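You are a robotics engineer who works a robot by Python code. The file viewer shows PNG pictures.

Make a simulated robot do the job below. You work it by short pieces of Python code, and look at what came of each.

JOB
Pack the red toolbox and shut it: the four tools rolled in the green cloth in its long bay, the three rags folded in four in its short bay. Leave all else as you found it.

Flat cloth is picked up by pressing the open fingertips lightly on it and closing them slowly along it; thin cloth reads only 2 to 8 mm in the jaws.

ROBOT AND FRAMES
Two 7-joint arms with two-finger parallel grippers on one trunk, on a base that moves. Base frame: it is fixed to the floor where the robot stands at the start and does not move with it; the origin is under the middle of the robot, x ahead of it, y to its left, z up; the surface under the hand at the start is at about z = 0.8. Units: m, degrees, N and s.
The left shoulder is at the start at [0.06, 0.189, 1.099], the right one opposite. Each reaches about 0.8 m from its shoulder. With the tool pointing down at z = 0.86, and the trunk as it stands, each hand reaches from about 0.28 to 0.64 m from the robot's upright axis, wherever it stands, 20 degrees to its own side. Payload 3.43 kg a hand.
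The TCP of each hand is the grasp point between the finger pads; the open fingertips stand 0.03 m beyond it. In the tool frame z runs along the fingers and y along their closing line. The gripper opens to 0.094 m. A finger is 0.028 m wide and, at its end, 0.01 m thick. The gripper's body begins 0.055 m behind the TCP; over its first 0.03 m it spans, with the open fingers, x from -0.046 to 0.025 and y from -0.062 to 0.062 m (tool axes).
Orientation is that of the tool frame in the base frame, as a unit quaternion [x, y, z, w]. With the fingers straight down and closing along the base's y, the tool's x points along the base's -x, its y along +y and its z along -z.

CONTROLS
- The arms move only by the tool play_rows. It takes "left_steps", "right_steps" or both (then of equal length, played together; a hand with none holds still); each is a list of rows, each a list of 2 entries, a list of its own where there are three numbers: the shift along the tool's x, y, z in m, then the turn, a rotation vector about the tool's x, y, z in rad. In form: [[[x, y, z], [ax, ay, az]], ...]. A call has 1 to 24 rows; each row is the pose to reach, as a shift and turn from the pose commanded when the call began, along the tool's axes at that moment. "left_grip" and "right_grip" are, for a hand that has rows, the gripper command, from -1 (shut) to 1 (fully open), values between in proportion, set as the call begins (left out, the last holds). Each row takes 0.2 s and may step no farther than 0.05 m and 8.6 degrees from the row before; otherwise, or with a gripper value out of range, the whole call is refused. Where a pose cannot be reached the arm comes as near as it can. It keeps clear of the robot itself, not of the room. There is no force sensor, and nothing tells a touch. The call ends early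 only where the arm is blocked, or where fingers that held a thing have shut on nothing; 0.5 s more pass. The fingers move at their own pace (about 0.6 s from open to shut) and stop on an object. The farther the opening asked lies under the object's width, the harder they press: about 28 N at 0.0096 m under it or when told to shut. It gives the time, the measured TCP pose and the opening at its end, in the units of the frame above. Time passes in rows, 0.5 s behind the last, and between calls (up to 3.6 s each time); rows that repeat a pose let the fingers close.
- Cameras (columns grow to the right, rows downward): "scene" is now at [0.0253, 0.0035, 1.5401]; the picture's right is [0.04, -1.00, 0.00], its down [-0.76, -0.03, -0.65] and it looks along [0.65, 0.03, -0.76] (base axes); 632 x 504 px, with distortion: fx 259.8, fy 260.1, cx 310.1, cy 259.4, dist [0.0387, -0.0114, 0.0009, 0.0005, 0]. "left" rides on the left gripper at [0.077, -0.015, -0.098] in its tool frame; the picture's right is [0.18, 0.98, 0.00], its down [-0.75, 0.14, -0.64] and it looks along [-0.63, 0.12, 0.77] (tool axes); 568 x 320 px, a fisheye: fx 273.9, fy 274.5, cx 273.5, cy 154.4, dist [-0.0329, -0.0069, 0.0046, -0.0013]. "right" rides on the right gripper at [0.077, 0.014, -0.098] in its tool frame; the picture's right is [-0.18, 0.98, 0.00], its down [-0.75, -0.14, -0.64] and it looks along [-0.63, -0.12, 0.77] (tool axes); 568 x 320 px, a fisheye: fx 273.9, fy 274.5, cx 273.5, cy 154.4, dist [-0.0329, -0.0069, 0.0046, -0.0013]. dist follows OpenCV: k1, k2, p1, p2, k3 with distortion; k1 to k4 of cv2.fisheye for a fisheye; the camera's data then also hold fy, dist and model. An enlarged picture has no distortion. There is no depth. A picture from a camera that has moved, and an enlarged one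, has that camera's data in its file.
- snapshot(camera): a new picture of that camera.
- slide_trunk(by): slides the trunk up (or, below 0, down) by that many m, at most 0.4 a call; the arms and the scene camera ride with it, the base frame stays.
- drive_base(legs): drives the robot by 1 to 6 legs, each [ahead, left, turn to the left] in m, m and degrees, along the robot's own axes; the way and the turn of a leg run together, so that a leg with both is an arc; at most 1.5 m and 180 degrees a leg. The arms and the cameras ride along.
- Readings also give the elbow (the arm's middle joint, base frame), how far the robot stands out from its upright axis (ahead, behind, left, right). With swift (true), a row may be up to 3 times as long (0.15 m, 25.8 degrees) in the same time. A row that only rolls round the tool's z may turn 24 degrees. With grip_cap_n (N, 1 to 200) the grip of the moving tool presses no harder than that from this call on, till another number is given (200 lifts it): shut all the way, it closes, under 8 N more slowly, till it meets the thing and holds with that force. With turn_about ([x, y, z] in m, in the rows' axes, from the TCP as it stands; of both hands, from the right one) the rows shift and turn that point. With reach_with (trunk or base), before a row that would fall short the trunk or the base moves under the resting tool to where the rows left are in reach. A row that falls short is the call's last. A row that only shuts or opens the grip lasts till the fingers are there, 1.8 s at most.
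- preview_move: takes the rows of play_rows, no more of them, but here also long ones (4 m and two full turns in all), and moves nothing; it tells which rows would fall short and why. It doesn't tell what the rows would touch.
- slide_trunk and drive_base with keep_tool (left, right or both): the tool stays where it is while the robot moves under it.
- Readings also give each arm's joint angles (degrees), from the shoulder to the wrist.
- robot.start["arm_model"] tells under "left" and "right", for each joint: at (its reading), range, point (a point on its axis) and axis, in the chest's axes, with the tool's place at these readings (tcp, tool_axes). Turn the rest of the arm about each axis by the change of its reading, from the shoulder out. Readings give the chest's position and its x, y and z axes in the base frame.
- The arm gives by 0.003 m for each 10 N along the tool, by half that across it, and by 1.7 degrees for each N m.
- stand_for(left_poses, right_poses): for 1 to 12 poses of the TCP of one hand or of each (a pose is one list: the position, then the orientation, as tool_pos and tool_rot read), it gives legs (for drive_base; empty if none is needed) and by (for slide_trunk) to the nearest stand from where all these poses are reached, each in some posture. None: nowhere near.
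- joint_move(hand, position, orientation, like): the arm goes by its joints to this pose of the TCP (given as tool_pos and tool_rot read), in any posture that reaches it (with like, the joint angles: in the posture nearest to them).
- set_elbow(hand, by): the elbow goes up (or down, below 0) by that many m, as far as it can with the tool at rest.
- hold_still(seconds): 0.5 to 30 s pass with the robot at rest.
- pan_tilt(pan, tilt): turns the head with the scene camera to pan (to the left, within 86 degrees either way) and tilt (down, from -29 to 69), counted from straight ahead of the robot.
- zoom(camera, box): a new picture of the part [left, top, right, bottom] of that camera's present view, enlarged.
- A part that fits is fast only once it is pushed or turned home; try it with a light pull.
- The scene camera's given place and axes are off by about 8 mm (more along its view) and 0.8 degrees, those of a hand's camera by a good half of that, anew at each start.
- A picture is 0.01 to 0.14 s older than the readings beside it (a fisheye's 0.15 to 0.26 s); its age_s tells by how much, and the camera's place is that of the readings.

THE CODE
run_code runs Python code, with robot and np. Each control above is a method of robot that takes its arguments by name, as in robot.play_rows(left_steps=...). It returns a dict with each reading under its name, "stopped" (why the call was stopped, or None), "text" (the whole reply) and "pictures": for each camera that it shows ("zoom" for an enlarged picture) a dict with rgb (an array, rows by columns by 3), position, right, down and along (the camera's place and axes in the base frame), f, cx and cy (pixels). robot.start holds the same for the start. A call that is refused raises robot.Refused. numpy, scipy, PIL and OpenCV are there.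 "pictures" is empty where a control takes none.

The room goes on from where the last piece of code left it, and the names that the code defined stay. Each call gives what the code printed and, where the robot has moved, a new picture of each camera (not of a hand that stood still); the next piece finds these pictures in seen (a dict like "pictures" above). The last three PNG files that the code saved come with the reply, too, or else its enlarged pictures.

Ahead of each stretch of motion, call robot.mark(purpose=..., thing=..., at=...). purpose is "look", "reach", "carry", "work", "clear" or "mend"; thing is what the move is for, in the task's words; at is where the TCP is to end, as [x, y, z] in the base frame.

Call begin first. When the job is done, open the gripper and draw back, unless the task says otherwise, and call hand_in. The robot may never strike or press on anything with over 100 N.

Request:
begin()

```text
The code runs in /workdir/runs/start0.
clock: 0.0
left_tool_pos: [0.3727, 0.1789, 1.0731]
left_tool_rot: [-0.002, 1.0, 0.0, 0.003]
left_width: 0.0941
left_joint angles: [-1.9, 0.5, 11.9, 112.6, -0.1, 54.7, 2.2]
left_elbow: [0.1289, 0.1871, 1.4049]
right_tool_pos: [0.3339, -0.0962, 1.0784]
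right_tool_rot: [-0.002, 1.0, 0.002, 0.0]
right_width: 0.0941
right_joint angles: [-18.6, -4.2, 12.5, 116.3, 0.2, 55.3, 18.3]
right_elbow: [0.1031, -0.1741, 1.4091]
trunk travel left (down, up): [-0.671, 0.319]
robot x, y, heading: [0.0009, -0.0008, 0.0]
stands out: [0.42, 0.23, 0.26, 0.27]
chest position: [0.0011, 0.0002, 1.0985]
chest axes: [[1.0, 0.0, -0.0008], [0.0, 1.0, -0.0002], [0.0008, 0.0002, 1.0]]
head pan, tilt: [2.2, 49.6]
at 0 s; pictures: scene, right, left
```

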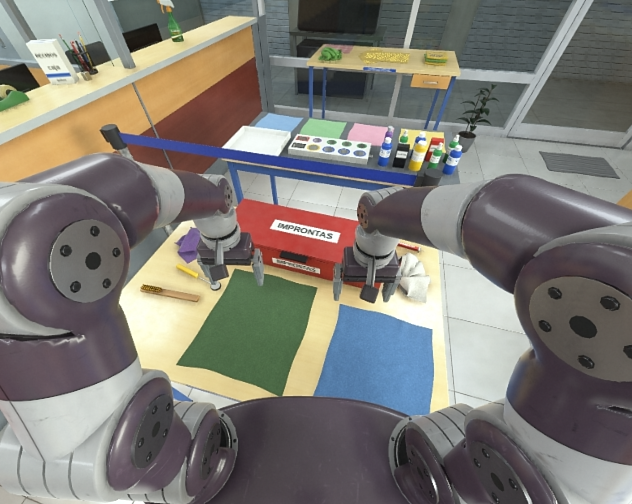

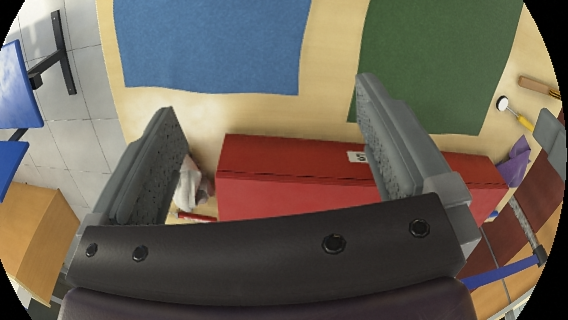

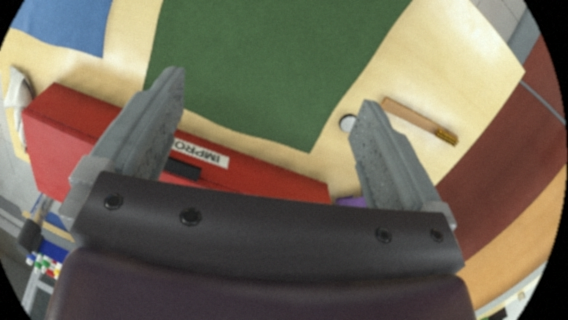

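```python
print(robot.start.keys())
for k,v in robot.start.items():
    if k not in('pictures',): print(k, v)
for k,p in robot.start['pictures'].items():
    print(k,{a:b for a,b in p.items() if a!='rgb'})
r=robot.zoom(camera='scene',box=[110,180,470,430])
r=robot.zoom(camera='scene',box=[120,200,260,320])
r=robot.zoom(camera='scene',box=[330,200,470,320])
```

```text
dict_keys(['stopped', 'text', 'clock', 'left_tool_pos', 'left_tool_rot', 'left_width', 'left_joint angles', 'left_elbow', 'right_tool_pos', 'right_tool_rot', 'right_width', 'right_joint angles', 'right_elbow', 'trunk travel left (down, up)', 'robot x, y, heading', 'stands out', 'chest position', 'chest axes', 'head pan, tilt', 'pictures', 'arm_model'])
stopped None
text clock: 0.0
left_tool_pos: [0.3727, 0.1789, 1.0731]
left_tool_rot: [-0.002, 1.0, 0.0, 0.003]
left_width: 0.0941
left_joint angles: [-1.9, 0.5, 11.9, 112.6, -0.1, 54.7, 2.2]
left_elbow: [0.1289, 0.1871, 1.4049]
right_tool_pos: [0.3339, -0.0962, 1.0784]
right_tool_rot: [-0.002, 1.0, 0.002, 0.0]
right_width: 0.0941
right_joint angles: [-18.6, -4.2, 12.5, 116.3, 0.2, 55.3, 18.3]
right_elbow: [0.1031, -0.1741, 1.4091]
trunk travel left (down, up): [-0.671, 0.319]
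robot x, y, heading: [0.0009, -0.0008, 0.0]
stands out: [0.42, 0.23, 0.26, 0.27]
chest position: [0.0011, 0.0002, 1.0985]
chest axes: [[1.0, 0.0, -0.0008], [0.0, 1.0, -0.0002], [0.0008, 0.0002, 1.0]]
head pan, tilt: [2.2, 49.6]
clock 0.0
left_tool_pos [0.3727, 0.1789, 1.0731]
left_tool_rot [-0.002, 1.0, 0.0, 0.003]
left_width 0.0941
left_joint angles [-1.9, 0.5, 11.9, 112.6, -0.1, 54.7, 2.2]
left_elbow [0.1289, 0.1871, 1.4049]
right_tool_pos [0.3339, -0.0962, 1.0784]
right_tool_rot [-0.002, 1.0, 0.002, 0.0]
right_width 0.0941
right_joint angles [-18.6, -4.2, 12.5, 116.3, 0.2, 55.3, 18.3]
right_elbow [0.1031, -0.1741, 1.4091]
trunk travel left (down, up) [-0.671, 0.319]
robot x, y, heading [0.0009, -0.0008, 0.0]
stands out [0.42, 0.23, 0.26, 0.27]
chest position [0.0011, 0.0002, 1.0985]
chest axes [[1.0, 0.0, -0.0008], [0.0, 1.0, -0.0002], [0.0008, 0.0002, 1.0]]
head pan, tilt [2.2, 49.6]
arm_model {'left': {'at': [-1.9, 0.5, 11.85, 112.58, -0.06, 54.67, 2.17], 'range': [[-129.0, 129.0], [-18.0, 155.0], [-26.0, 95.0], [2.0, 147.0], [-164.0, 164.0], [-115.0, 55.0], [-172.0, 172.0]], 'point': [[0.0592, 0.1887, -0.0995], [0.0591, 0.1886, 0.0005], [0.0604, 0.1886, 0.1592], [0.1281, 0.1863, 0.307], [0.2188, 0.1833, 0.2859], [0.3696, 0.1783, 0.1807], [0.3702, 0.1784, 0.1107]], 'axis': [[-0.0008, -0.0002, 1.0], [0.0332, 0.9995, 0.0002], [0.0332, 0.9995, 0.0002], [0.0332, 0.9995, 0.0002], [-0.8198, 0.0271, 0.572], [0.0337, 0.9994, 0.001], [-0.0076, -0.0007, 1.0]], 'slides': [False, False, False, False, False, False, False], 'tcp': [0.3712, 0.1785, -0.0243], 'tool_axes': [[-1.0, -0.0041, -0.0076], [-0.0041, 1.0, 0.0007], [0.0076, 0.0007, -1.0]]}, 'right': {'at': [-18.58, -4.19, 12.47, 116.34, 0.22, 55.32, 18.26], 'range': [[-129.0, 129.0], [-18.0, 155.0], [-26.0, 95.0], [2.0, 147.0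], [-164.0, 164.0], [-115.0, 55.0], [-172.0, 172.0]], 'point': [[0.0592, -0.189, -0.0996], [0.0591, -0.189, 0.0004], [0.048, -0.1927, 0.1587], [0.1021, -0.1745, 0.3109], [0.1883, -0.1455, 0.2903], [0.3319, -0.0973, 0.186], [0.3319, -0.097, 0.116]], 'axis': [[0.0008, 0.0002, -1.0], [-0.3187, 0.9479, -0.0001], [-0.3187, 0.9479, -0.0001], [-0.3187, 0.9479, -0.0001], [0.7805, 0.2624, -0.5675], [-0.3166, 0.9485, 0.0031], [0.0008, 0.0035, -1.0]], 'slides': [False, False, False, False, False, False, False], 'tcp': [0.332, -0.0966, -0.019], 'tool_axes': [[-1.0, -0.0035, -0.0008], [-0.0035, 1.0, 0.0035], [0.0008, 0.0035, -1.0]]}}
scene {'position': array([0.0253, 0.0035, 1.5401]), 'right': array([ 3.870e-02, -9.993e-01,  1.000e-04]), 'down': array([-0.7612, -0.0296, -0.6478]), 'along': array([ 0.6473,  0.025 , -0.7618]), 'f': 259.8, 'cx': 310.1, 'cy': 259.4, 'fy': 260.1, 'dist': array([ 0.0387, -0.0114,  0.0009,  0.0005,  0.    ]), 'model': 'radial', 'age_s': 0.029}
right {'position': array([ 0.2565, -0.0819,  1.1762]), 'right': array([0.1811, 0.9834, 0.0043]), 'down': array([ 0.7552, -0.1419,  0.64  ]), 'along': array([ 0.63  , -0.1128, -0.7684]), 'f': 273.9, 'cx': 273.5, 'cy': 154.4, 'fy': 274.5, 'dist': array([-0.0329, -0.0069,  0.0046, -0.0013]), 'model': 'fisheye', 'age_s': 0.233}
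left {'position': array([0.2953, 0.1643, 1.1708]), 'right': array([-1.877e-01,  9.822e-01,  9.000e-04]), 'down': array([0.7498, 0.1428, 0.646 ]), 'along': array([ 0.6345,  0.122 , -0.7633]), 'f': 273.9, 'cx': 273.5, 'cy': 154.4, 'fy': 274.5, 'dist': array([-0.0329, -0.0069,  0.0046, -0.0013]), 'model': 'fisheye', 'age_s': 0.239}
at 0 s; pictures: 002_zoom.png, 003_zoom.png, 004_zoom.png
```

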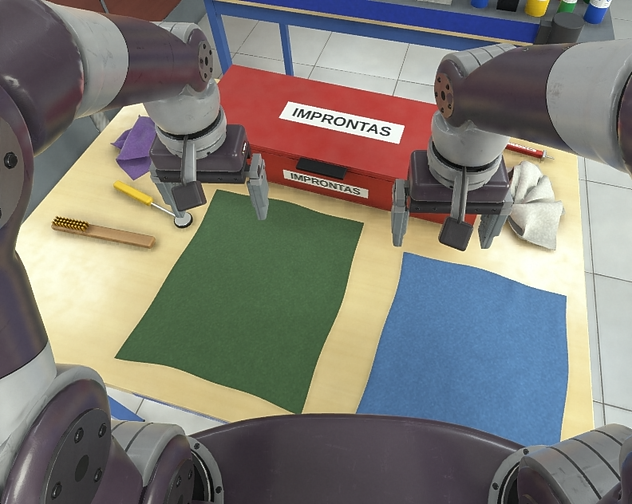

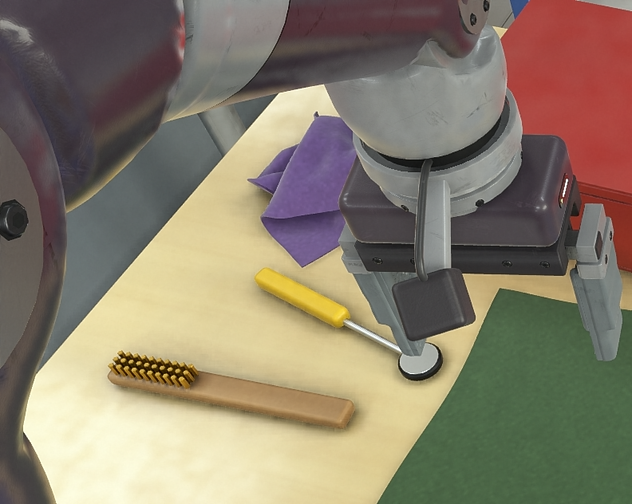

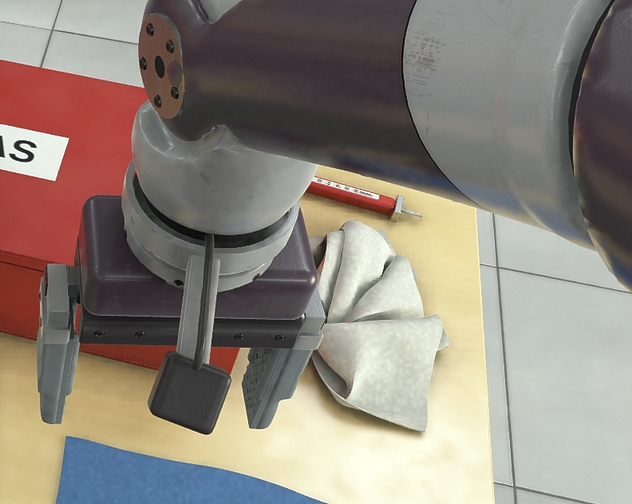

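```python
r=robot.zoom(camera='right',box=[130,110,300,260])
r=robot.zoom(camera='right',box=[440,50,568,240])
r=robot.zoom(camera='left',box=[0,30,240,260])
```

```text
at 0 s; pictures: 005_zoom.png, 006_zoom.png, 007_zoom.png
```

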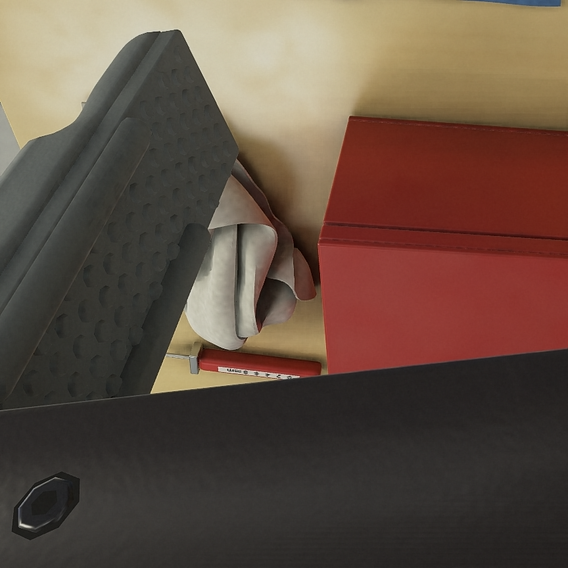

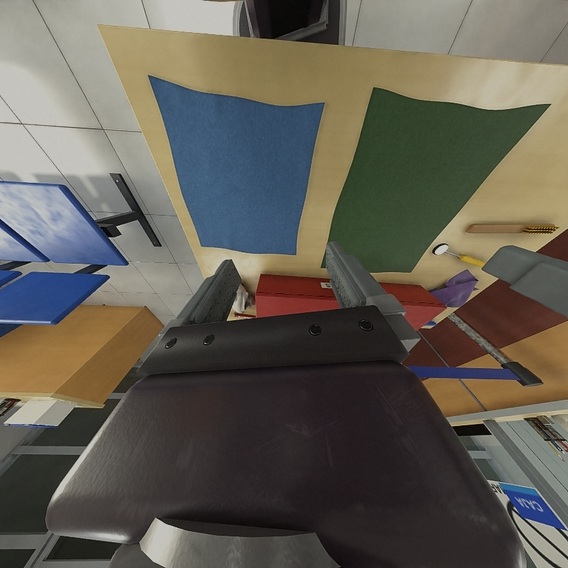

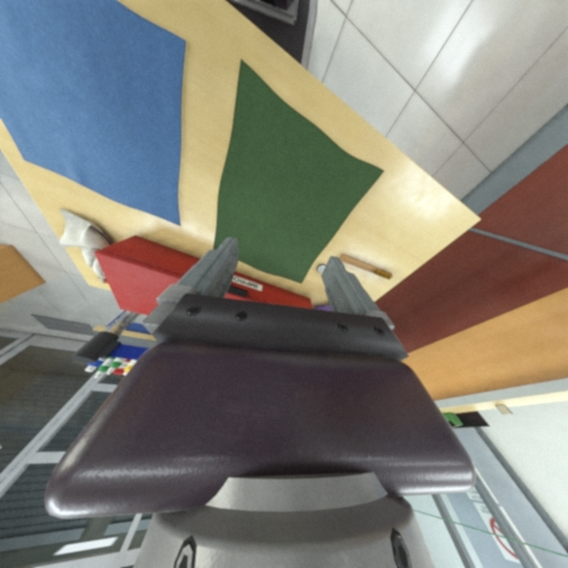

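```python
r=robot.zoom(camera='scene',box=[230,190,370,300])
r=robot.zoom(camera='scene',box=[210,90,490,210])
r=robot.zoom(camera='scene',box=[290,30,470,110])
```

```text
at 0 s; pictures: 008_zoom.png, 009_zoom.png, 010_zoom.png
```

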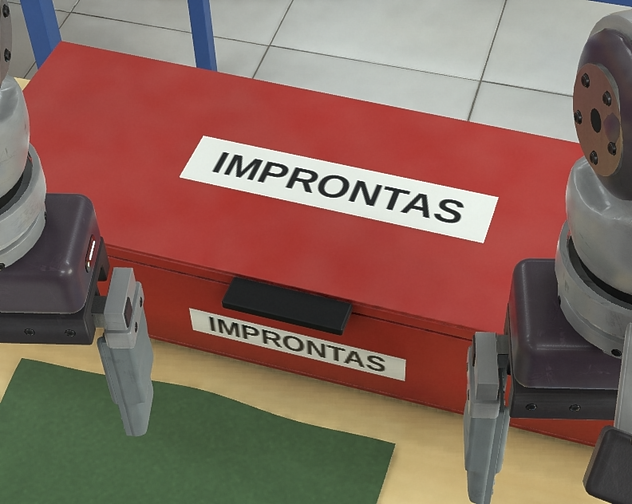

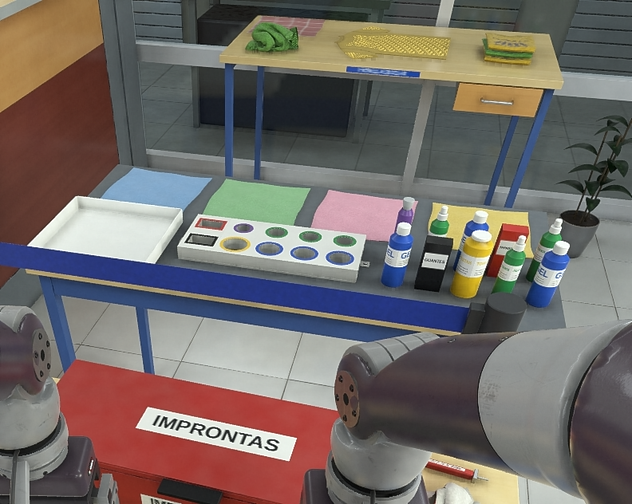

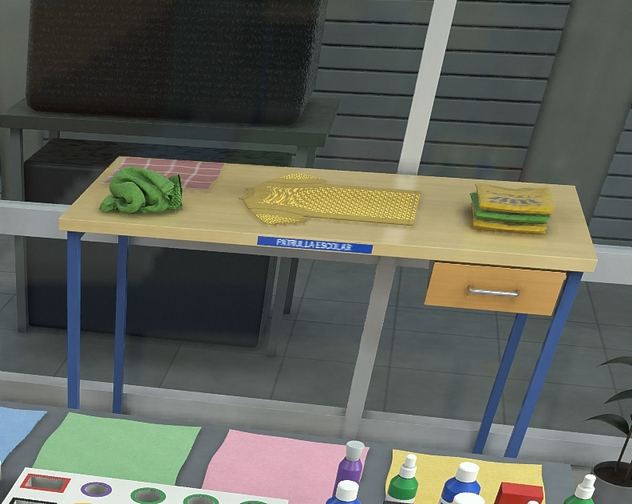

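```python
src = r'''
import numpy as np, cv2
from PIL import Image, ImageDraw
from scipy.spatial.transform import Rotation as Rot, Slerp
np.set_printoptions(precision=4, suppress=True, linewidth=160)
def camR(p): return np.stack([p['right'],p['down'],p['along']],1)
def Kmat(p): return np.array([[p['f'],0,p['cx']],[0,p.get('fy',p['f']),p['cy']],[0,0,1.]])
def proj(p,P):
    P=np.asarray(P,float); sh=P.shape[:-1]
    c=(P.reshape(-1,3)-p['position'])@camR(p)
    m=p.get('model'); d=p.get('dist'); fy=p.get('fy',p['f'])
    if m=='fisheye':
        r=np.hypot(c[:,0],c[:,1]); th=np.arctan2(r,c[:,2])
        td=th*(1+d[0]*th**2+d[1]*th**4+d[2]*th**6+d[3]*th**8)
        x=c[:,0]/np.maximum(r,1e-9)*td; y=c[:,1]/np.maximum(r,1e-9)*td
    else:
        z=np.maximum(c[:,2],1e-6); x=c[:,0]/z; y=c[:,1]/z
        if m=='radial':
            r2=x*x+y*y; k=1+d[0]*r2+d[1]*r2**2+d[4]*r2**3
            x,y=x*k+2*d[2]*x*y+d[3]*(r2+2*x*x), y*k+d[2]*(r2+2*y*y)+2*d[3]*x*y
    return np.stack([x*p['f']+p['cx'],y*fy+p['cy']],1).reshape(*sh,2)
def ray(p,uv):
    uv=np.asarray(uv,float).reshape(-1,1,2); m=p.get('model')
    if m=='fisheye':
        x=(uv[:,0,0]-p['cx'])/p['f']; y=(uv[:,0,1]-p['cy'])/p['fy']; td=np.hypot(x,y); th=td.copy(); d=p['dist']
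        for _ in range(20): th=td/(1+d[0]*th**2+d[1]*th**4+d[2]*th**6+d[3]*th**8)
        s=np.sin(th)/np.maximum(td,1e-9); v=np.stack([x*s,y*s,np.cos(th)],1)
    else:
        n=cv2.undistortPoints(uv,Kmat(p),np.asarray(p['dist']) if m=='radial' else None).reshape(-1,2)
        v=np.c_[n,np.ones(len(n))]
    v=v@camR(p).T
    return v/np.linalg.norm(v,axis=1,keepdims=True)
def onz(p,uv,z):
    v=ray(p,uv); t=(z-p['position'][2])/v[:,2]
    o=p['position']+v*t[:,None]
    return o[0] if len(o)==1 else o
def tri(*obs):
    A=np.zeros((3,3)); b=np.zeros(3); L=[]
    for p,uv in obs:
        v=ray(p,uv)[0]; M=np.eye(3)-np.outer(v,v); A+=M; b+=M@p['position']; L.append((M,p['position']))
    X=np.linalg.solve(A,b)
    return X,[round(float(np.linalg.norm(M@(X-o))),4) for M,o in L]
def ortho(p,z,xr=(0.1,0.85),yr=(-0.45,0.6),res=0.001,grid=0.05,name=None):
    xs=np.arange(xr[1],xr[0],-res); ys=np.arange(yr[1],yr[0],-res)
    X,Y=np.meshgrid(xs,ys,indexing='ij')
    uv=proj(p,np.stack([X,Y,np.full_like(X,z)],-1)).astype(np.float32)
    im=cv2.remap(np.ascontiguousarray(p['rgb']),uv[...,0],uv[...,1],cv2.INTER_CUBIC)
    if grid:
        ov=im.copy()
        for x in np.arange(np.ceil(xr[0]/grid)*grid,xr[1],grid):
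            r=int(round((xr[1]-x)/res)); cv2.line(ov,(0,r),(im.shape[1],r),(255,255,255),1)
        for y in np.arange(np.ceil(yr[0]/grid)*grid,yr[1],grid):
            c=int(round((yr[1]-y)/res)); cv2.line(ov,(c,0),(c,im.shape[0]),(255,255,255),1)
        im=cv2.addWeighted(im,0.75,ov,0.25,0)
        for x in np.arange(np.ceil(xr[0]/grid)*grid,xr[1],grid):
            r=int(round((xr[1]-x)/res)); cv2.putText(im,'%.2f'%x,(2,r+4),0,0.38,(255,0,0),1)
        for y in np.arange(np.ceil(yr[0]/grid)*grid,yr[1],grid):
            c=int(round((yr[1]-y)/res)); cv2.putText(im,'%.2f'%y,(c-16,10),0,0.36,(255,0,0),1)
    if name: Image.fromarray(im).save(name)
    return im
'''
open('/workdir/h.py','w').write(src); exec(src)
S0=robot.start['pictures']
Z0=robot.zoom(camera='scene',box=[110,180,470,430])['pictures']['zoom']
print({a:b for a,b in Z0.items() if a!='rgb'})
ortho(Z0,0.8,name='o1.png')
ortho(S0['right'],0.8,name='o2.png')
ortho(S0['left'],0.8,name='o3.png')
```

```text
{'position': array([0.0253, 0.0035, 1.5401]), 'right': array([ 0.0387, -0.9993,  0.0001]), 'down': array([-0.7612, -0.0296, -0.6478]), 'along': array([ 0.6473,  0.025 , -0.7618]), 'f': 463.7, 'cx': 350.7, 'cy': 173.0, 'age_s': 0.029}
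at 0 s; pictures: o1.png, o2.png, o3.png
```

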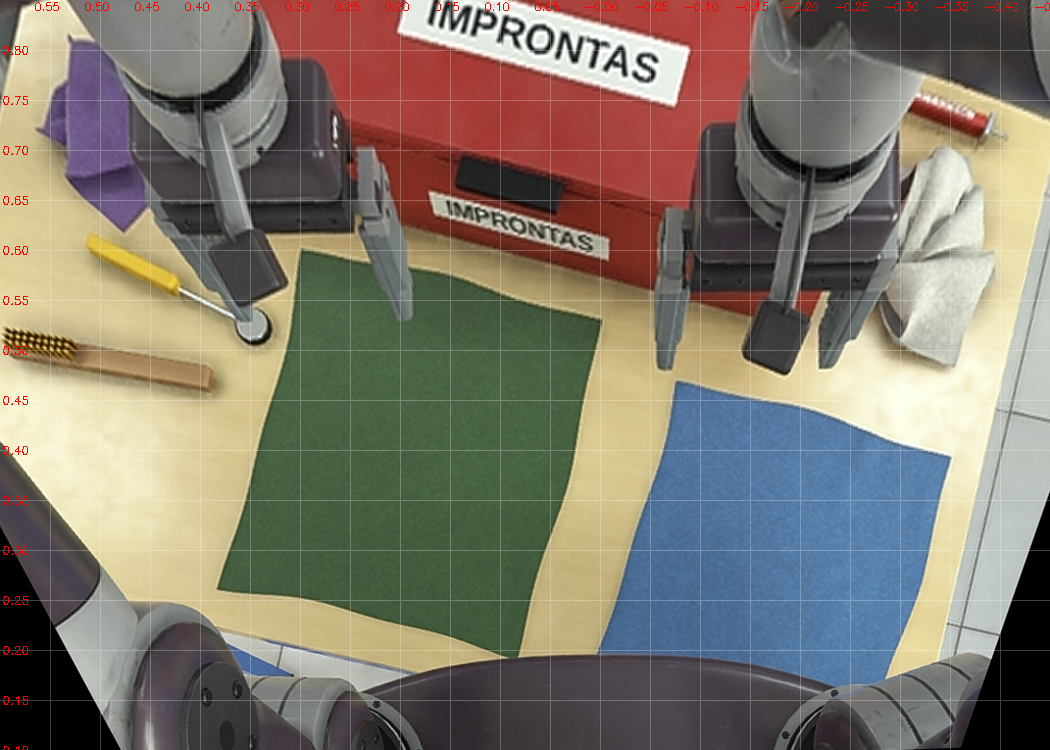

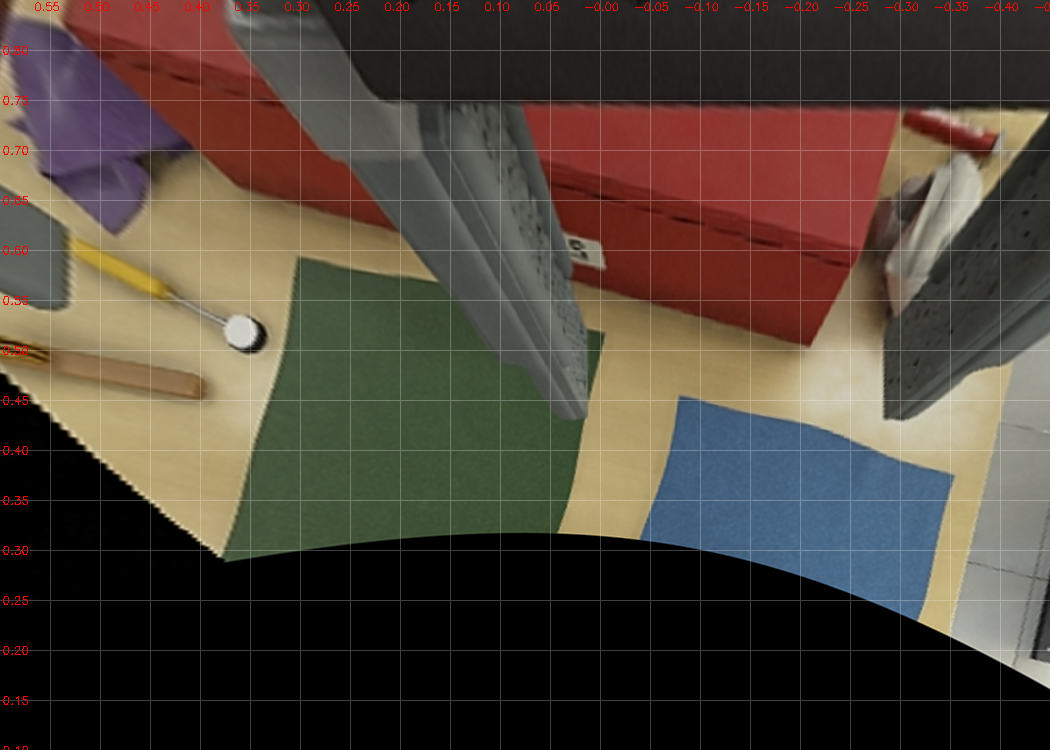

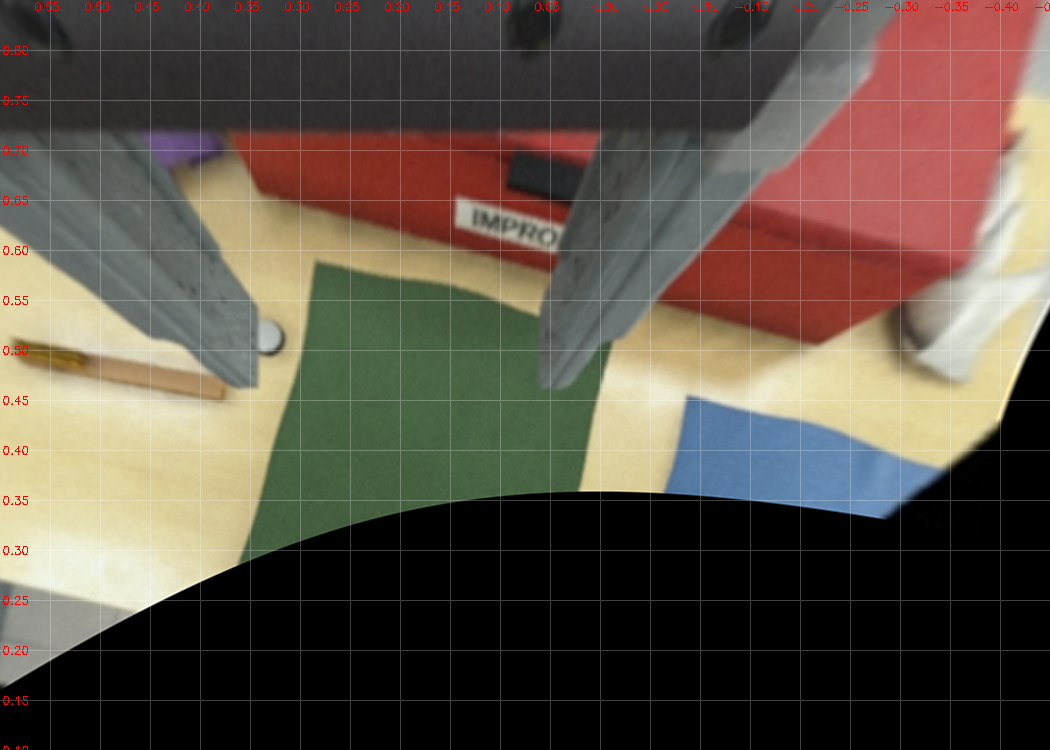

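```python
ZR1=robot.zoom(camera='right',box=[190,60,330,200])['pictures']['zoom']
ZR2=robot.zoom(camera='right',box=[330,80,450,200])['pictures']['zoom']
ZL1=robot.zoom(camera='left',box=[140,100,340,220])['pictures']['zoom']
for z in (ZR1,ZR2,ZL1): print({a:b for a,b in z.items() if a!='rgb'})
```

```text
{'position': array([ 0.2565, -0.0819,  1.1762]), 'right': array([0.1811, 0.9834, 0.0043]), 'down': array([ 0.7552, -0.1419,  0.64  ]), 'along': array([ 0.63  , -0.1128, -0.7684]), 'f': 1031.7, 'cx': 341.4, 'cy': 386.8, 'age_s': 0.233}
{'position': array([ 0.2565, -0.0819,  1.1762]), 'right': array([0.1811, 0.9834, 0.0043]), 'down': array([ 0.7552, -0.1419,  0.64  ]), 'along': array([ 0.63  , -0.1128, -0.7684]), 'f': 969.7, 'cx': -203.3, 'cy': 348.8, 'age_s': 0.233}
{'position': array([0.2953, 0.1643, 1.1708]), 'right': array([-0.1877,  0.9822,  0.0009]), 'down': array([0.7498, 0.1428, 0.646 ]), 'along': array([ 0.6345,  0.122 , -0.7633]), 'f': 708.0, 'cx': 388.2, 'cy': 266.9, 'age_s': 0.239}
at 0 s; pictures: 012_zoom.png, 013_zoom.png, 014_zoom.png
```

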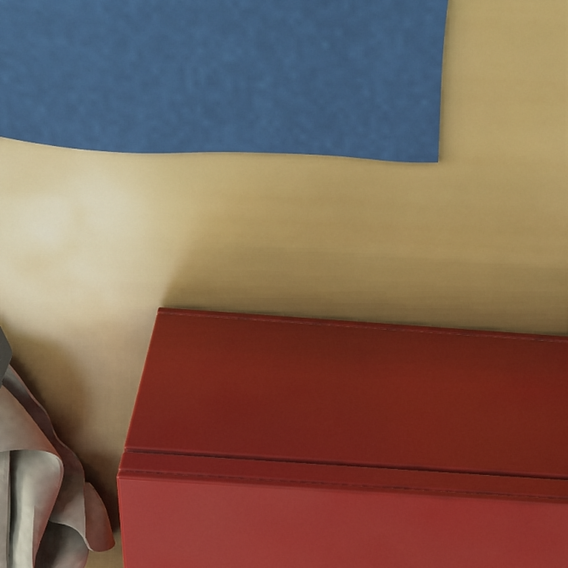

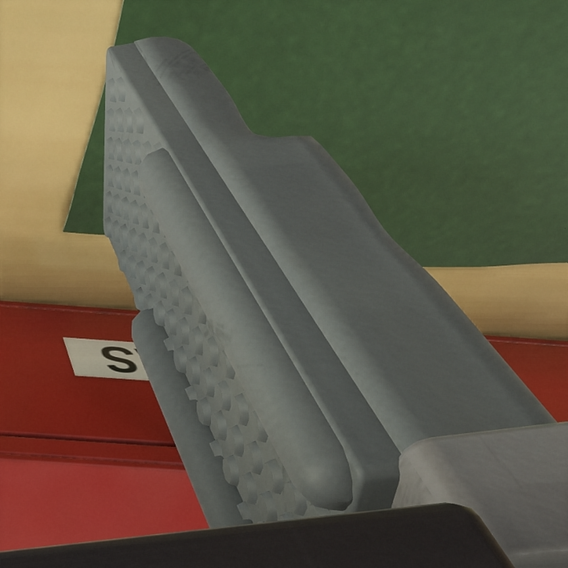

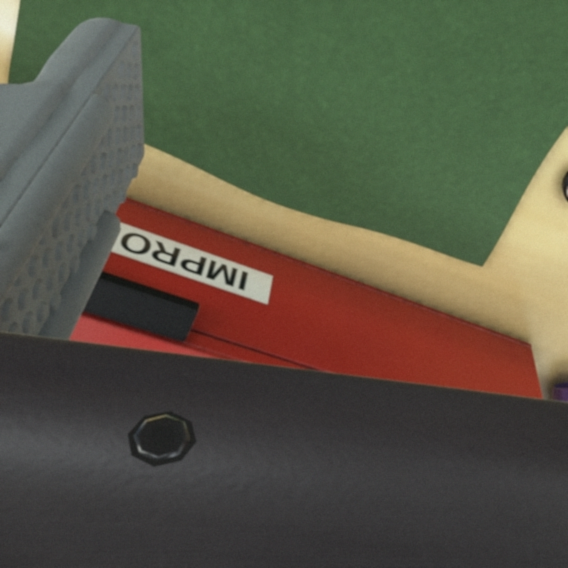

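```python
ZS1=robot.zoom(camera='scene',box=[230,190,370,300])['pictures']['zoom']
ZL2=robot.zoom(camera='left',box=[10,50,150,190])['pictures']['zoom']
ZR3=robot.zoom(camera='right',box=[430,90,530,200])['pictures']['zoom']
print('blue far left', tri((Z0,(404,252)),(ZR1,(438,162))))
print('green far left', tri((ZS1,(20,359)),(ZL1,(484,266))))
print('green far right', tri((ZS1,(395,443)),(ZR2,(63,232))))
print('label L bottom', tri((ZS1,(192,329)),(ZL1,(272,276))))
print('label L top', tri((ZS1,(189,308)),(ZL1,(268,303))))
print('label R bottom', tri((ZS1,(405,380)),(ZR2,(63,338))))
print('label R top', tri((ZS1,(405,359)),(ZR2,(74,375))))
print('tab L front top', tri((ZS1,(222,303)),(ZL1,(198,308))))
print('tab L back top', tri((ZS1,(236,277)),(ZL1,(186,341))))
```

```text
blue far left (array([ 0.4463, -0.0758,  0.8284]), [0.0048, 0.0048])
green far left (array([0.5076, 0.2529, 0.9111]), [0.0045, 0.0045])
green far right (array([ 0.5301, -0.0023,  0.7918]), [0.0045, 0.0045])
label L bottom (array([0.5759, 0.15  , 0.8646]), [0.0052, 0.0052])
label L top (array([0.5824, 0.1507, 0.8807]), [0.0055, 0.0055])
label R bottom (array([ 0.5779, -0.0077,  0.8106]), [0.0035, 0.0035])
label R top (array([ 0.5833, -0.007 ,  0.831 ]), [0.0029, 0.0029])
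tab L front top (array([0.5527, 0.1192, 0.9217]), [0.0055, 0.0055])
tab L back top (array([0.5828, 0.1129, 0.9163]), [0.0052, 0.0052])
at 0 s; pictures: 015_zoom.png, 016_zoom.png, 017_zoom.png
```

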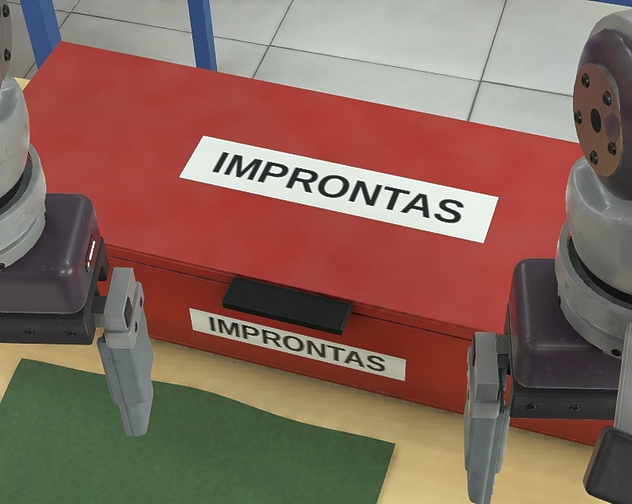

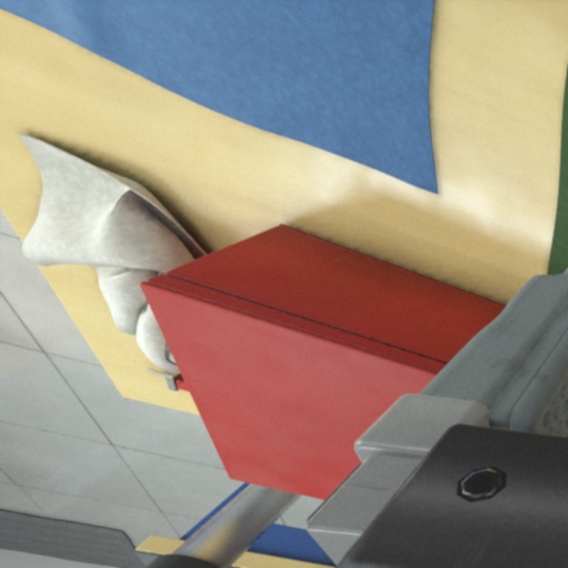

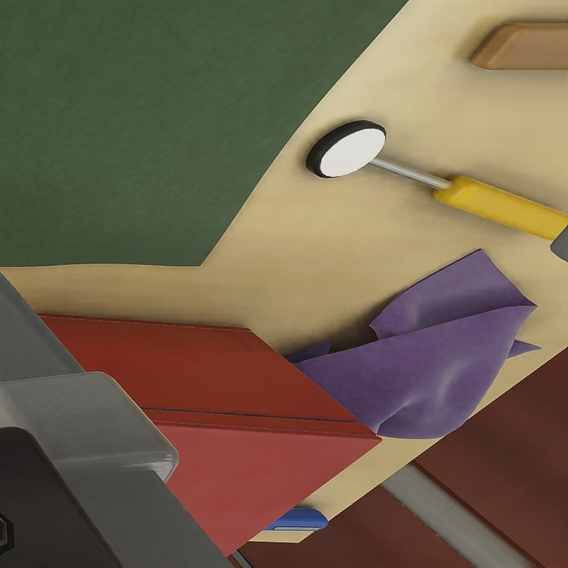

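```python
ZS2=robot.zoom(camera='scene',box=[120,200,260,320])['pictures']['zoom']
ZS3=robot.zoom(camera='scene',box=[330,200,470,320])['pictures']['zoom']
ZR4=robot.zoom(camera='right',box=[100,50,200,130])['pictures']['zoom']
ZR5=robot.zoom(camera='right',box=[465,175,525,235])['pictures']['zoom']
ZL3=robot.zoom(camera='left',box=[330,70,470,170])['pictures']['zoom']
```

```text
at 0 s; pictures: 020_zoom.png, 021_zoom.png, 022_zoom.png
```

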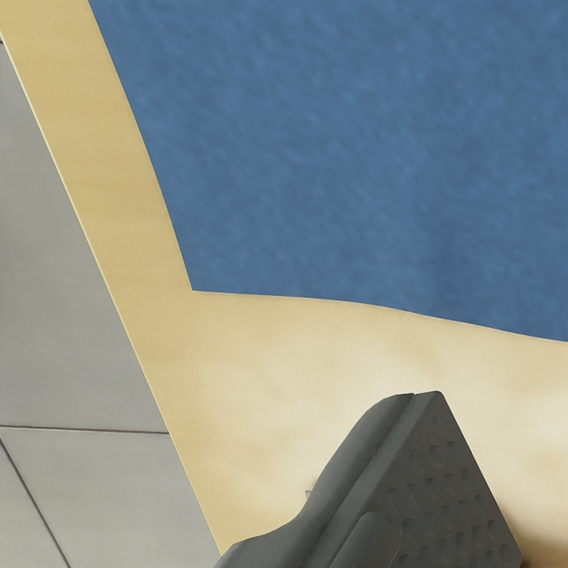

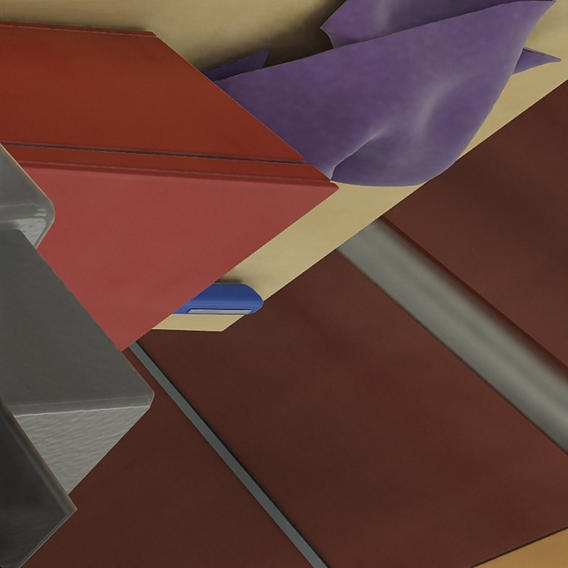

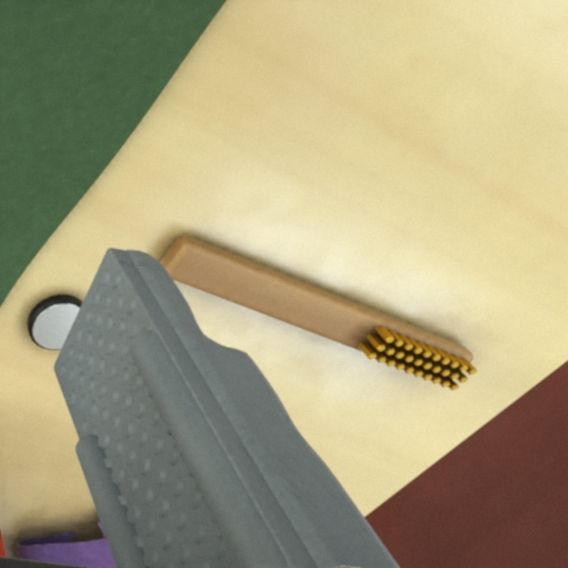

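```python
from scipy.optimize import least_squares
def corr(p,e):
    q=dict(p); R=camR(p); q['position']=p['position']+R@e[:3]
    R2=R@Rot.from_rotvec(e[3:]).as_matrix(); q['right'],q['down'],q['along']=R2.T
    return q
flat={'bFL':[('s',Z0,(404,252)),('r',ZR1,(438,162)),('l',ZL2,(438,193))],
 'gFL':[('s',ZS1,(20,359)),('l',ZL1,(484,266)),('r',ZR3,(200,266))],
 'gFR':[('s',ZS1,(395,443)),('r',ZR2,(63,232))],
 'bFR':[('s',Z0,(567,296)),('r',ZR4,(192,290))],
 'tFR':[('s',ZS3,(476,208)),('l',ZL2,(122,398))],
 'tFL':[('r',ZR5,(222,331))],
 }
free={'lLb':[('s',ZS1,(192,329)),('l',ZL1,(272,276))],'lLt':[('s',ZS1,(189,308)),('l',ZL1,(268,303))],
 'lRb':[('s',ZS1,(405,380)),('r',ZR2,(63,338))],'lRt':[('s',ZS1,(405,359)),('r',ZR2,(74,375))],
 'tabLF':[('s',ZS1,(222,303)),('l',ZL1,(198,308))],'tabLB':[('s',ZS1,(236,277)),('l',ZL1,(186,341))],
 'pur':[('s',ZS2,(302,267)),('r',ZR3,(481,249))],'pur2':[('s',ZS2,(246,180)),('r',ZR3,(540,348))],
 'wh':[('s',ZS3,(426,431)),('l',ZL2,(20,133))]}
boxo=[((0,-1,0),[('r',ZR1,(160,307)),('l',ZL2,(281,224))]),((0,-1,1),[('r',ZR1,(118,476)),('l',ZL2,(141,283))]),
 ((0,1,0),[('r',ZR3,(248,328)),('l',ZL1,(530,344))]),((0,1,1),[('r',ZR3,(382,438))]),((1,1,1),[('s',ZS1,(62,41))]),((1,-1,1),[('l',ZL2,(230,478))])]
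def unpack(x):
    E={'s':x[0:6],'l':x[6:12],'r':x[12:18]}; zt=x[18]; bx=x[19:25]; i=25; P={}
    for k in flat: P[k]=np.r_[x[i:i+2],zt+0.001]; i+=2
    for k in free: P[k]=x[i:i+3]; i+=3
    return E,zt,bx,P
def bpt(bx,zt,c):
    a=bx[2]; U=np.array([np.cos(a),np.sin(a),0]); V=np.array([-np.sin(a),np.cos(a),0])
    return np.array([bx[0],bx[1],zt])+U*c[0]*bx[3]+V*c[1]*bx[4]/2+np.array([0,0,c[2]*bx[5]])
def res(x):
    E,zt,bx,P=unpack(x); r=[]
    for k,o in list(flat.items())+list(free.items()):
        for c,p,uv in o: r+=list((proj(corr(p,E[c]),P[k])-uv)/p['f']/0.0015)
    for cc,o in boxo:
        for c,p,uv in o: r+=list((proj(corr(p,E[c]),bpt(bx,zt,cc))-uv)/p['f']/0.002)
    U=np.array([np.cos(bx[2]),np.sin(bx[2]),0]); O=bpt(bx,zt,(0,0,0))
    for k in ('lLb','lLt','lRb','lRt'): r.append(((P[k]-O)@U)/0.001)
    r.append((P['lLb'][2]-P['lRb'][2])/0.001); r.append((P['lLt'][2]-P['lRt'][2])/0.001)
    r+=list(E['s'][:3]/0.006)+list(E['s'][3:]/0.009)
    for c in 'lr': r+=list(E[c][:3]/0.0035)+list(E[c][3:]/0.006)
    return np.array(r)
x0=np.r_[np.zeros(18),0.8,0.58,0.06,-0.26,0.2,0.57,0.1]
for k,o in flat.items(): x0=np.r_[x0,onz(o[0][1],o[0][2],0.8)[:2]]
for k,o in free.items(): x0=np.r_[x0,onz(o[0][1],o[0][2],0.85)]
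s=least_squares(res,x0); E,zt,bx,P=unpack(s.x)
cov=np.linalg.inv(s.jac.T@s.jac); print('rms',np.sqrt(np.mean(s.fun**2)),'zt',zt,np.sqrt(cov[18,18])); print(E); print('box',bx,np.degrees(bx[2]),np.sqrt(np.diag(cov))[19:25]); 
for k in P: print(k,P[k])
print(s.fun.round(1))
```

```text
rms 1.3664096329721256 zt 0.80941304752996 0.005703510420155452
{'s': array([-0.0008,  0.024 , -0.0006,  0.0189,  0.0081, -0.0046]), 'l': array([-0.0004,  0.0068, -0.0024,  0.012 ,  0.0029,  0.0035]), 'r': array([ 0.0002,  0.0014,  0.0026, -0.0003, -0.006 , -0.0083])}
box [ 0.5747  0.0667 -0.2642  0.2082  0.5716  0.1035] -15.134683057830204 [0.0051 0.003  0.0047 0.003  0.0073 0.0014]
bFL [ 0.4518 -0.0806  0.8104]
gFL [0.5832 0.2858 0.8104]
gFR [ 0.5126 -0.0097  0.8104]
bFR [ 0.3771 -0.3513  0.8104]
tFR [ 0.7281 -0.4631  0.8104]
tFL [0.9634 0.5214 0.8104]
lLb [0.5967 0.1486 0.8354]
lLt [0.5969 0.1491 0.8602]
lRb [ 0.5526 -0.0152  0.8354]
lRt [ 0.5528 -0.0153  0.8601]
tabLF [0.5587 0.1166 0.9111]
tabLB [0.5873 0.1101 0.908 ]
pur [0.5983 0.4569 0.8122]
pur2 [0.6864 0.5332 0.8266]
wh [ 0.461  -0.3511  0.8149]
[-1.   1.2  0.7 -1.  -1.4  1.5  0.2 -0.8 -0.4 -0.4  0.5  0.1  0.5  1.2  0.3  0.6  0.4  2.   0.4  0.8 -2.7 -8.6 -0.8 -3.6  0.   0.   1.1  0.4  0.5  0.3  0.7
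  0.1  0.3  0.1  0.   1.1  0.1  0.5  0.8  0.9  0.5  0.3 -0.1 -0.7 -0.  -0.3 -0.2 -0.8 -0.  -0.4  0.1 -0.8 -0.  -0.4  0.3 -1.3  0.  -0.6 -0.8  4.1 -0.5  1.5
 -1.3 -0.3  1.9  0.6 -1.  -0.7 -0.5 -0.2 -0.9 -0.   2.3 -0.4 -0.4  0.7  0.6  1.8  0.2  0.4 -0.2 -0.1  0.   0.2  0.   0.  -0.1  4.  -0.1  2.1  0.9 -0.5 -0.1
  1.9 -0.7  2.   0.5  0.6  0.1  0.4  0.7 -0.  -1.  -1.4]
at 0 s; pictures: none, as the robot has not moved
```

```python
flat['tFR']=[('l',ZL2,(122,398))]
s=least_squares(res,x0,loss='soft_l1'); E,zt,bx,P=unpack(s.x)
cov=np.linalg.inv(s.jac.T@s.jac); print('rms',np.sqrt(np.mean(s.fun**2)),'zt',zt,np.sqrt(cov[18,18])); print(E); print('box',bx,np.degrees(bx[2]),np.sqrt(np.diag(cov))[19:25]); 
for k in P: print(k,P[k])
print(s.fun.round(1))
ZW=robot.zoom(camera='right',box=[440,50,568,240])['pictures']['zoom']
print({a:b for a,b in ZW.items() if a!='rgb'})
ortho(corr(ZW,E['r']),zt,xr=(-0.1,1.05),yr=(-0.55,0.8),res=0.0015,grid=0.1,name='o1.png')
ortho(corr(Z0,E['s']),zt,xr=(-0.1,1.05),yr=(-0.55,0.8),res=0.0015,grid=0.1,name='o2.png')
```

```text
rms 0.45784329144535013 zt 0.804069036247956 0.007189542654914137
{'s': array([ 0.0022,  0.0056, -0.0024, -0.0044,  0.0042,  0.0092]), 'l': array([-0.0006,  0.0011, -0.0023,  0.0011,  0.0092,  0.0008]), 'r': array([ 0.002 ,  0.    ,  0.0033,  0.0017, -0.0085, -0.0043])}
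box [ 0.5781  0.0693 -0.2674  0.2119  0.5769  0.1042] -15.319850756585831 [0.0064 0.0038 0.0061 0.0036 0.0087 0.0016]
bFL [ 0.4531 -0.0795  0.8051]
gFL [0.5868 0.2901 0.8051]
gFR [ 0.514  -0.0081  0.8051]
bFR [ 0.3755 -0.3521  0.8051]
tFR [ 0.7387 -0.4661  0.8051]
tFL [0.9716 0.5257 0.8051]
lLb [0.6004 0.1509 0.8296]
lLt [0.6005 0.1513 0.8547]
lRb [ 0.5551 -0.0137  0.8295]
lRt [ 0.5553 -0.0139  0.8547]
tabLF [0.5631 0.1177 0.9045]
tabLB [0.5926 0.1112 0.9012]
pur [0.6038 0.4634 0.807 ]
pur2 [0.692  0.5382 0.8224]
wh [ 0.4655 -0.3561  0.8047]
[-1.  -0.1  0.4 -0.3 -0.8  0.4  0.  -0.3 -0.9  0.3  0.5 -0.4  0.3  0.4  0.2  0.2  0.2  0.   0.1 -0.   0.  -0.   0.   0.   1.   0.1  0.3  0.1  0.3  0.1  0.1
  0.1 -0.4  0.1 -0.2  0.2  0.2  0.2  0.1  0.1  0.1  0.3  0.   0.1 -0.2 -0.5 -0.  -0.2 -0.   0.2  0.   0.1  0.1 -0.5  0.  -0.2 -0.   0.  -0.   0.  -0.6  0.6
  0.8 -1.   0.  -0.1 -0.2 -0.  -0.6 -0.   1.1 -0.2 -0.3  0.2 -1.3 -0.1  0.3  0.1 -0.  -0.  -0.2  0.   0.1  0.   0.4  0.9 -0.4 -0.5  0.5  1.  -0.2  0.3 -0.6
  0.2  1.5  0.1  0.6  0.   0.9  0.3 -1.4 -0.7]
{'position': array([ 0.2565, -0.0819,  1.1762]), 'right': array([0.1811, 0.9834, 0.0043]), 'down': array([ 0.7552, -0.1419,  0.64  ]), 'along': array([ 0.63  , -0.1128, -0.7684]), 'f': 132.4, 'cx': 283.8, 'cy': 283.8, 'age_s': 0.233}
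at 0 s; pictures: o1.png, o2.png
```

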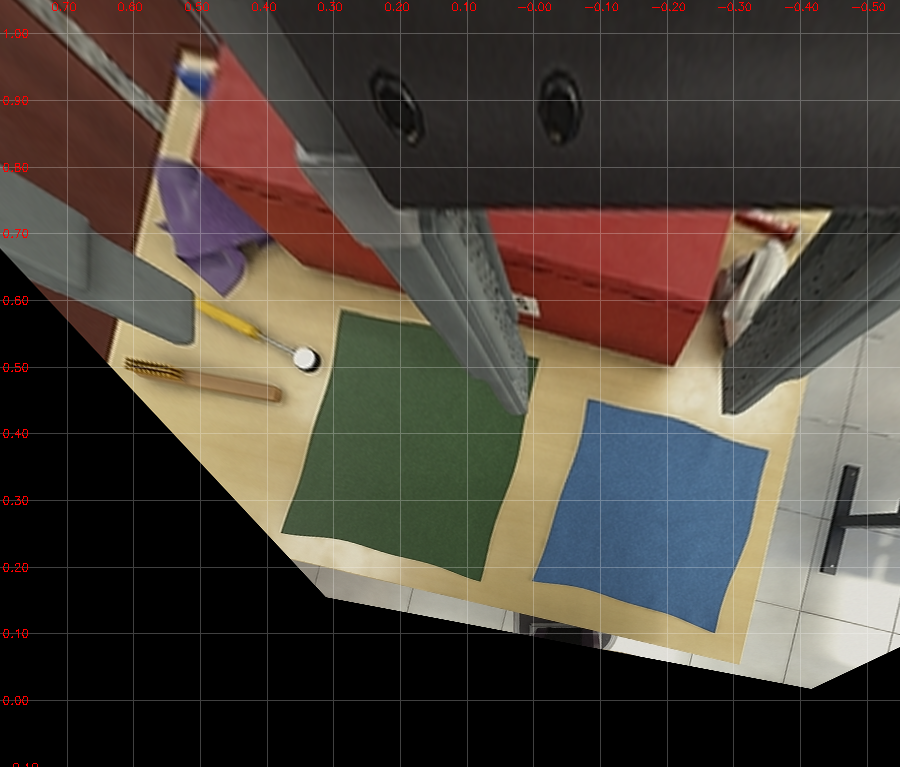

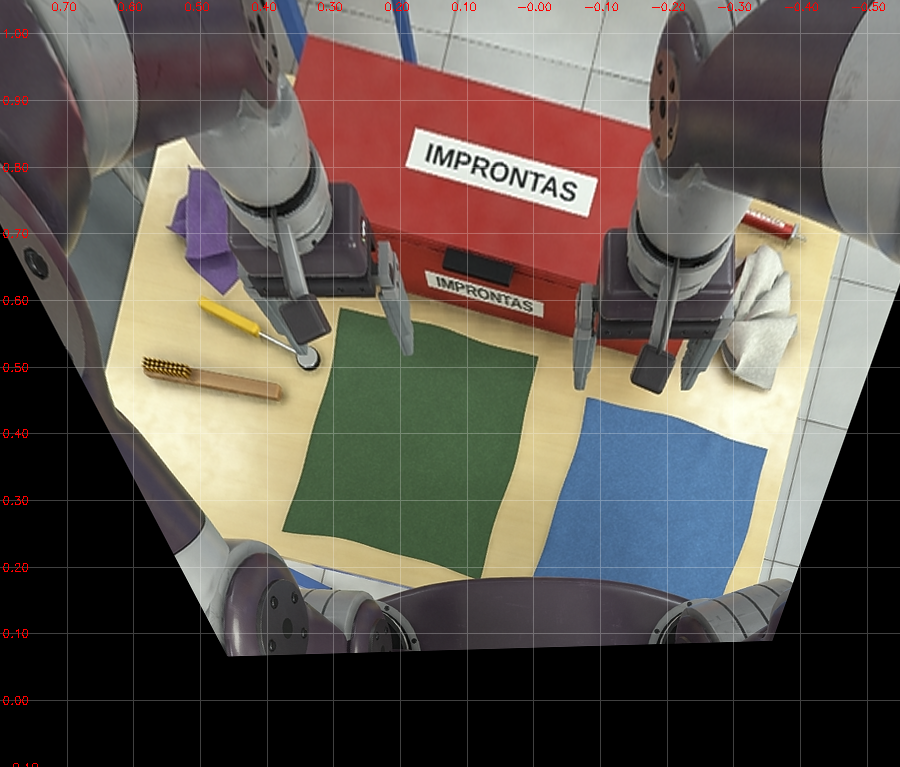

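```python
ZWL=robot.zoom(camera='left',box=[0,30,240,260])['pictures']['zoom']
print({a:b for a,b in ZWL.items() if a!='rgb'})
a=ortho(corr(ZWL,E['l']),0.0,xr=(-0.6,2.2),yr=(-1.6,1.8),res=0.004,grid=0.2,name='o1.png')
b=ortho(corr(ZW,E['r']),0.0,xr=(-0.6,2.2),yr=(-1.6,1.8),res=0.004,grid=0.2,name='o2.png')
c=ortho(corr(S0['scene'],E['s']),0.0,xr=(-0.6,2.2),yr=(-1.6,1.8),res=0.004,grid=0.2,name='o3.png')
```

```text
{'position': array([0.2953, 0.1643, 1.1708]), 'right': array([-0.1877,  0.9822,  0.0009]), 'down': array([0.7498, 0.1428, 0.646 ]), 'along': array([ 0.6345,  0.122 , -0.7633]), 'f': 132.4, 'cx': 283.8, 'cy': 283.8, 'age_s': 0.239}
at 0 s; pictures: o1.png, o2.png, o3.png
```

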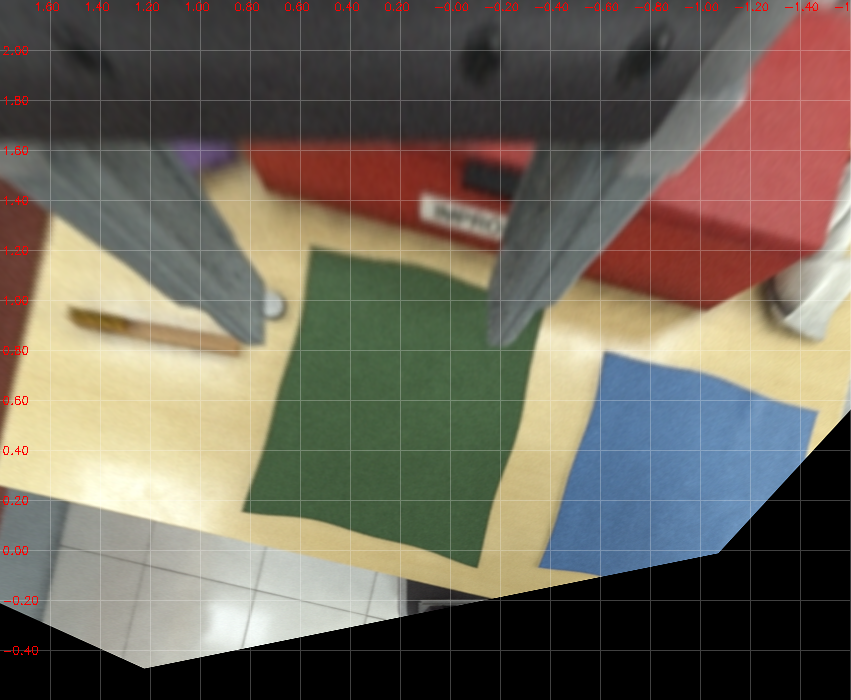

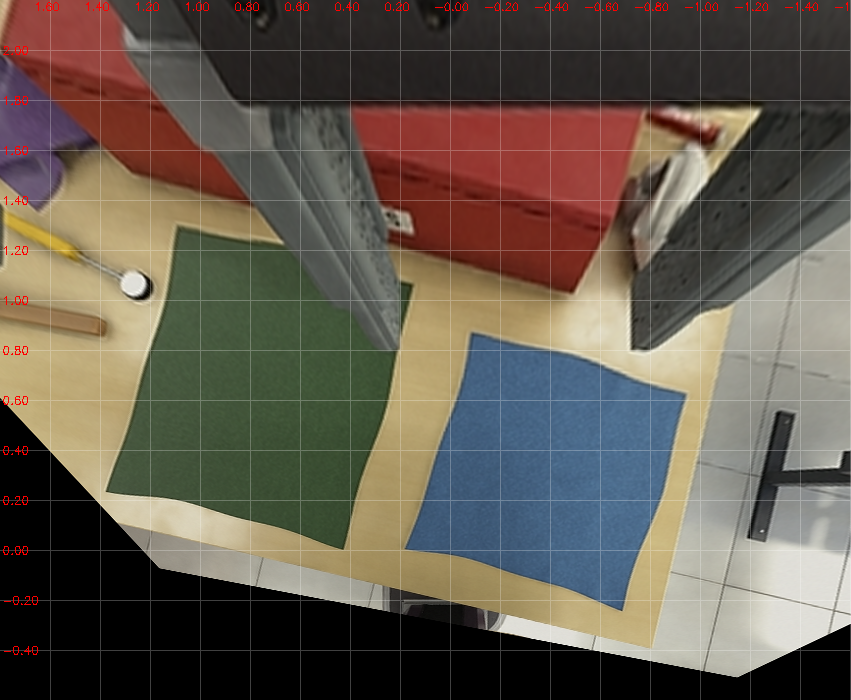

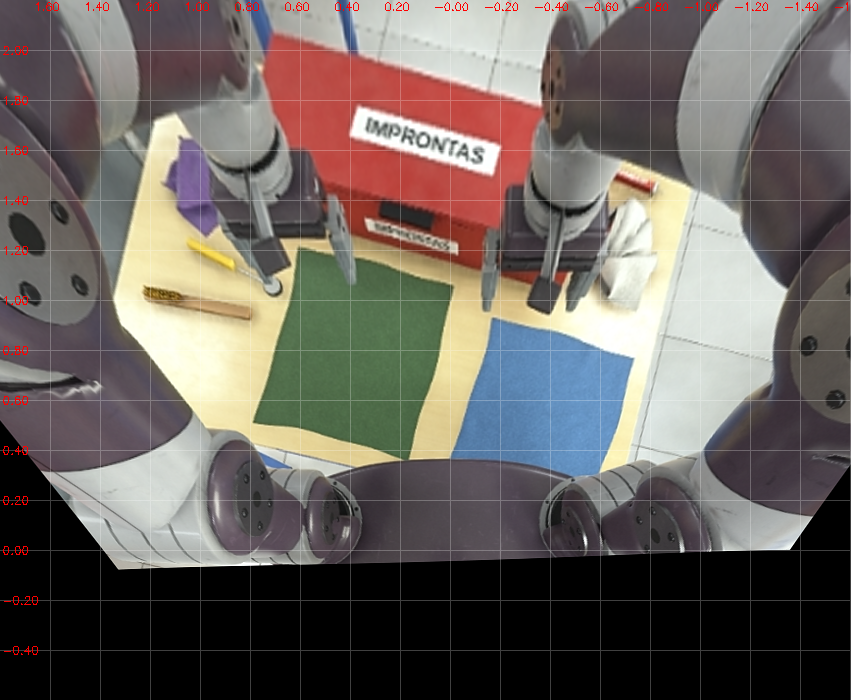

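```python
a=Image.fromarray(ZW['rgb'][0:90,190:400]).resize((1050,450),Image.LANCZOS)
b=Image.fromarray(ZWL['rgb'][0:90,180:390]).resize((1050,450),Image.LANCZOS)
im=Image.new('RGB',(1050,900)); im.paste(a,(0,0)); im.paste(b,(0,450)); im.point(lambda v:255*(v/255)**0.6).save('o1.png')
r=robot.zoom(camera='scene',box=[160,340,480,504])
```

```text
at 0 s; pictures: o1.png
```

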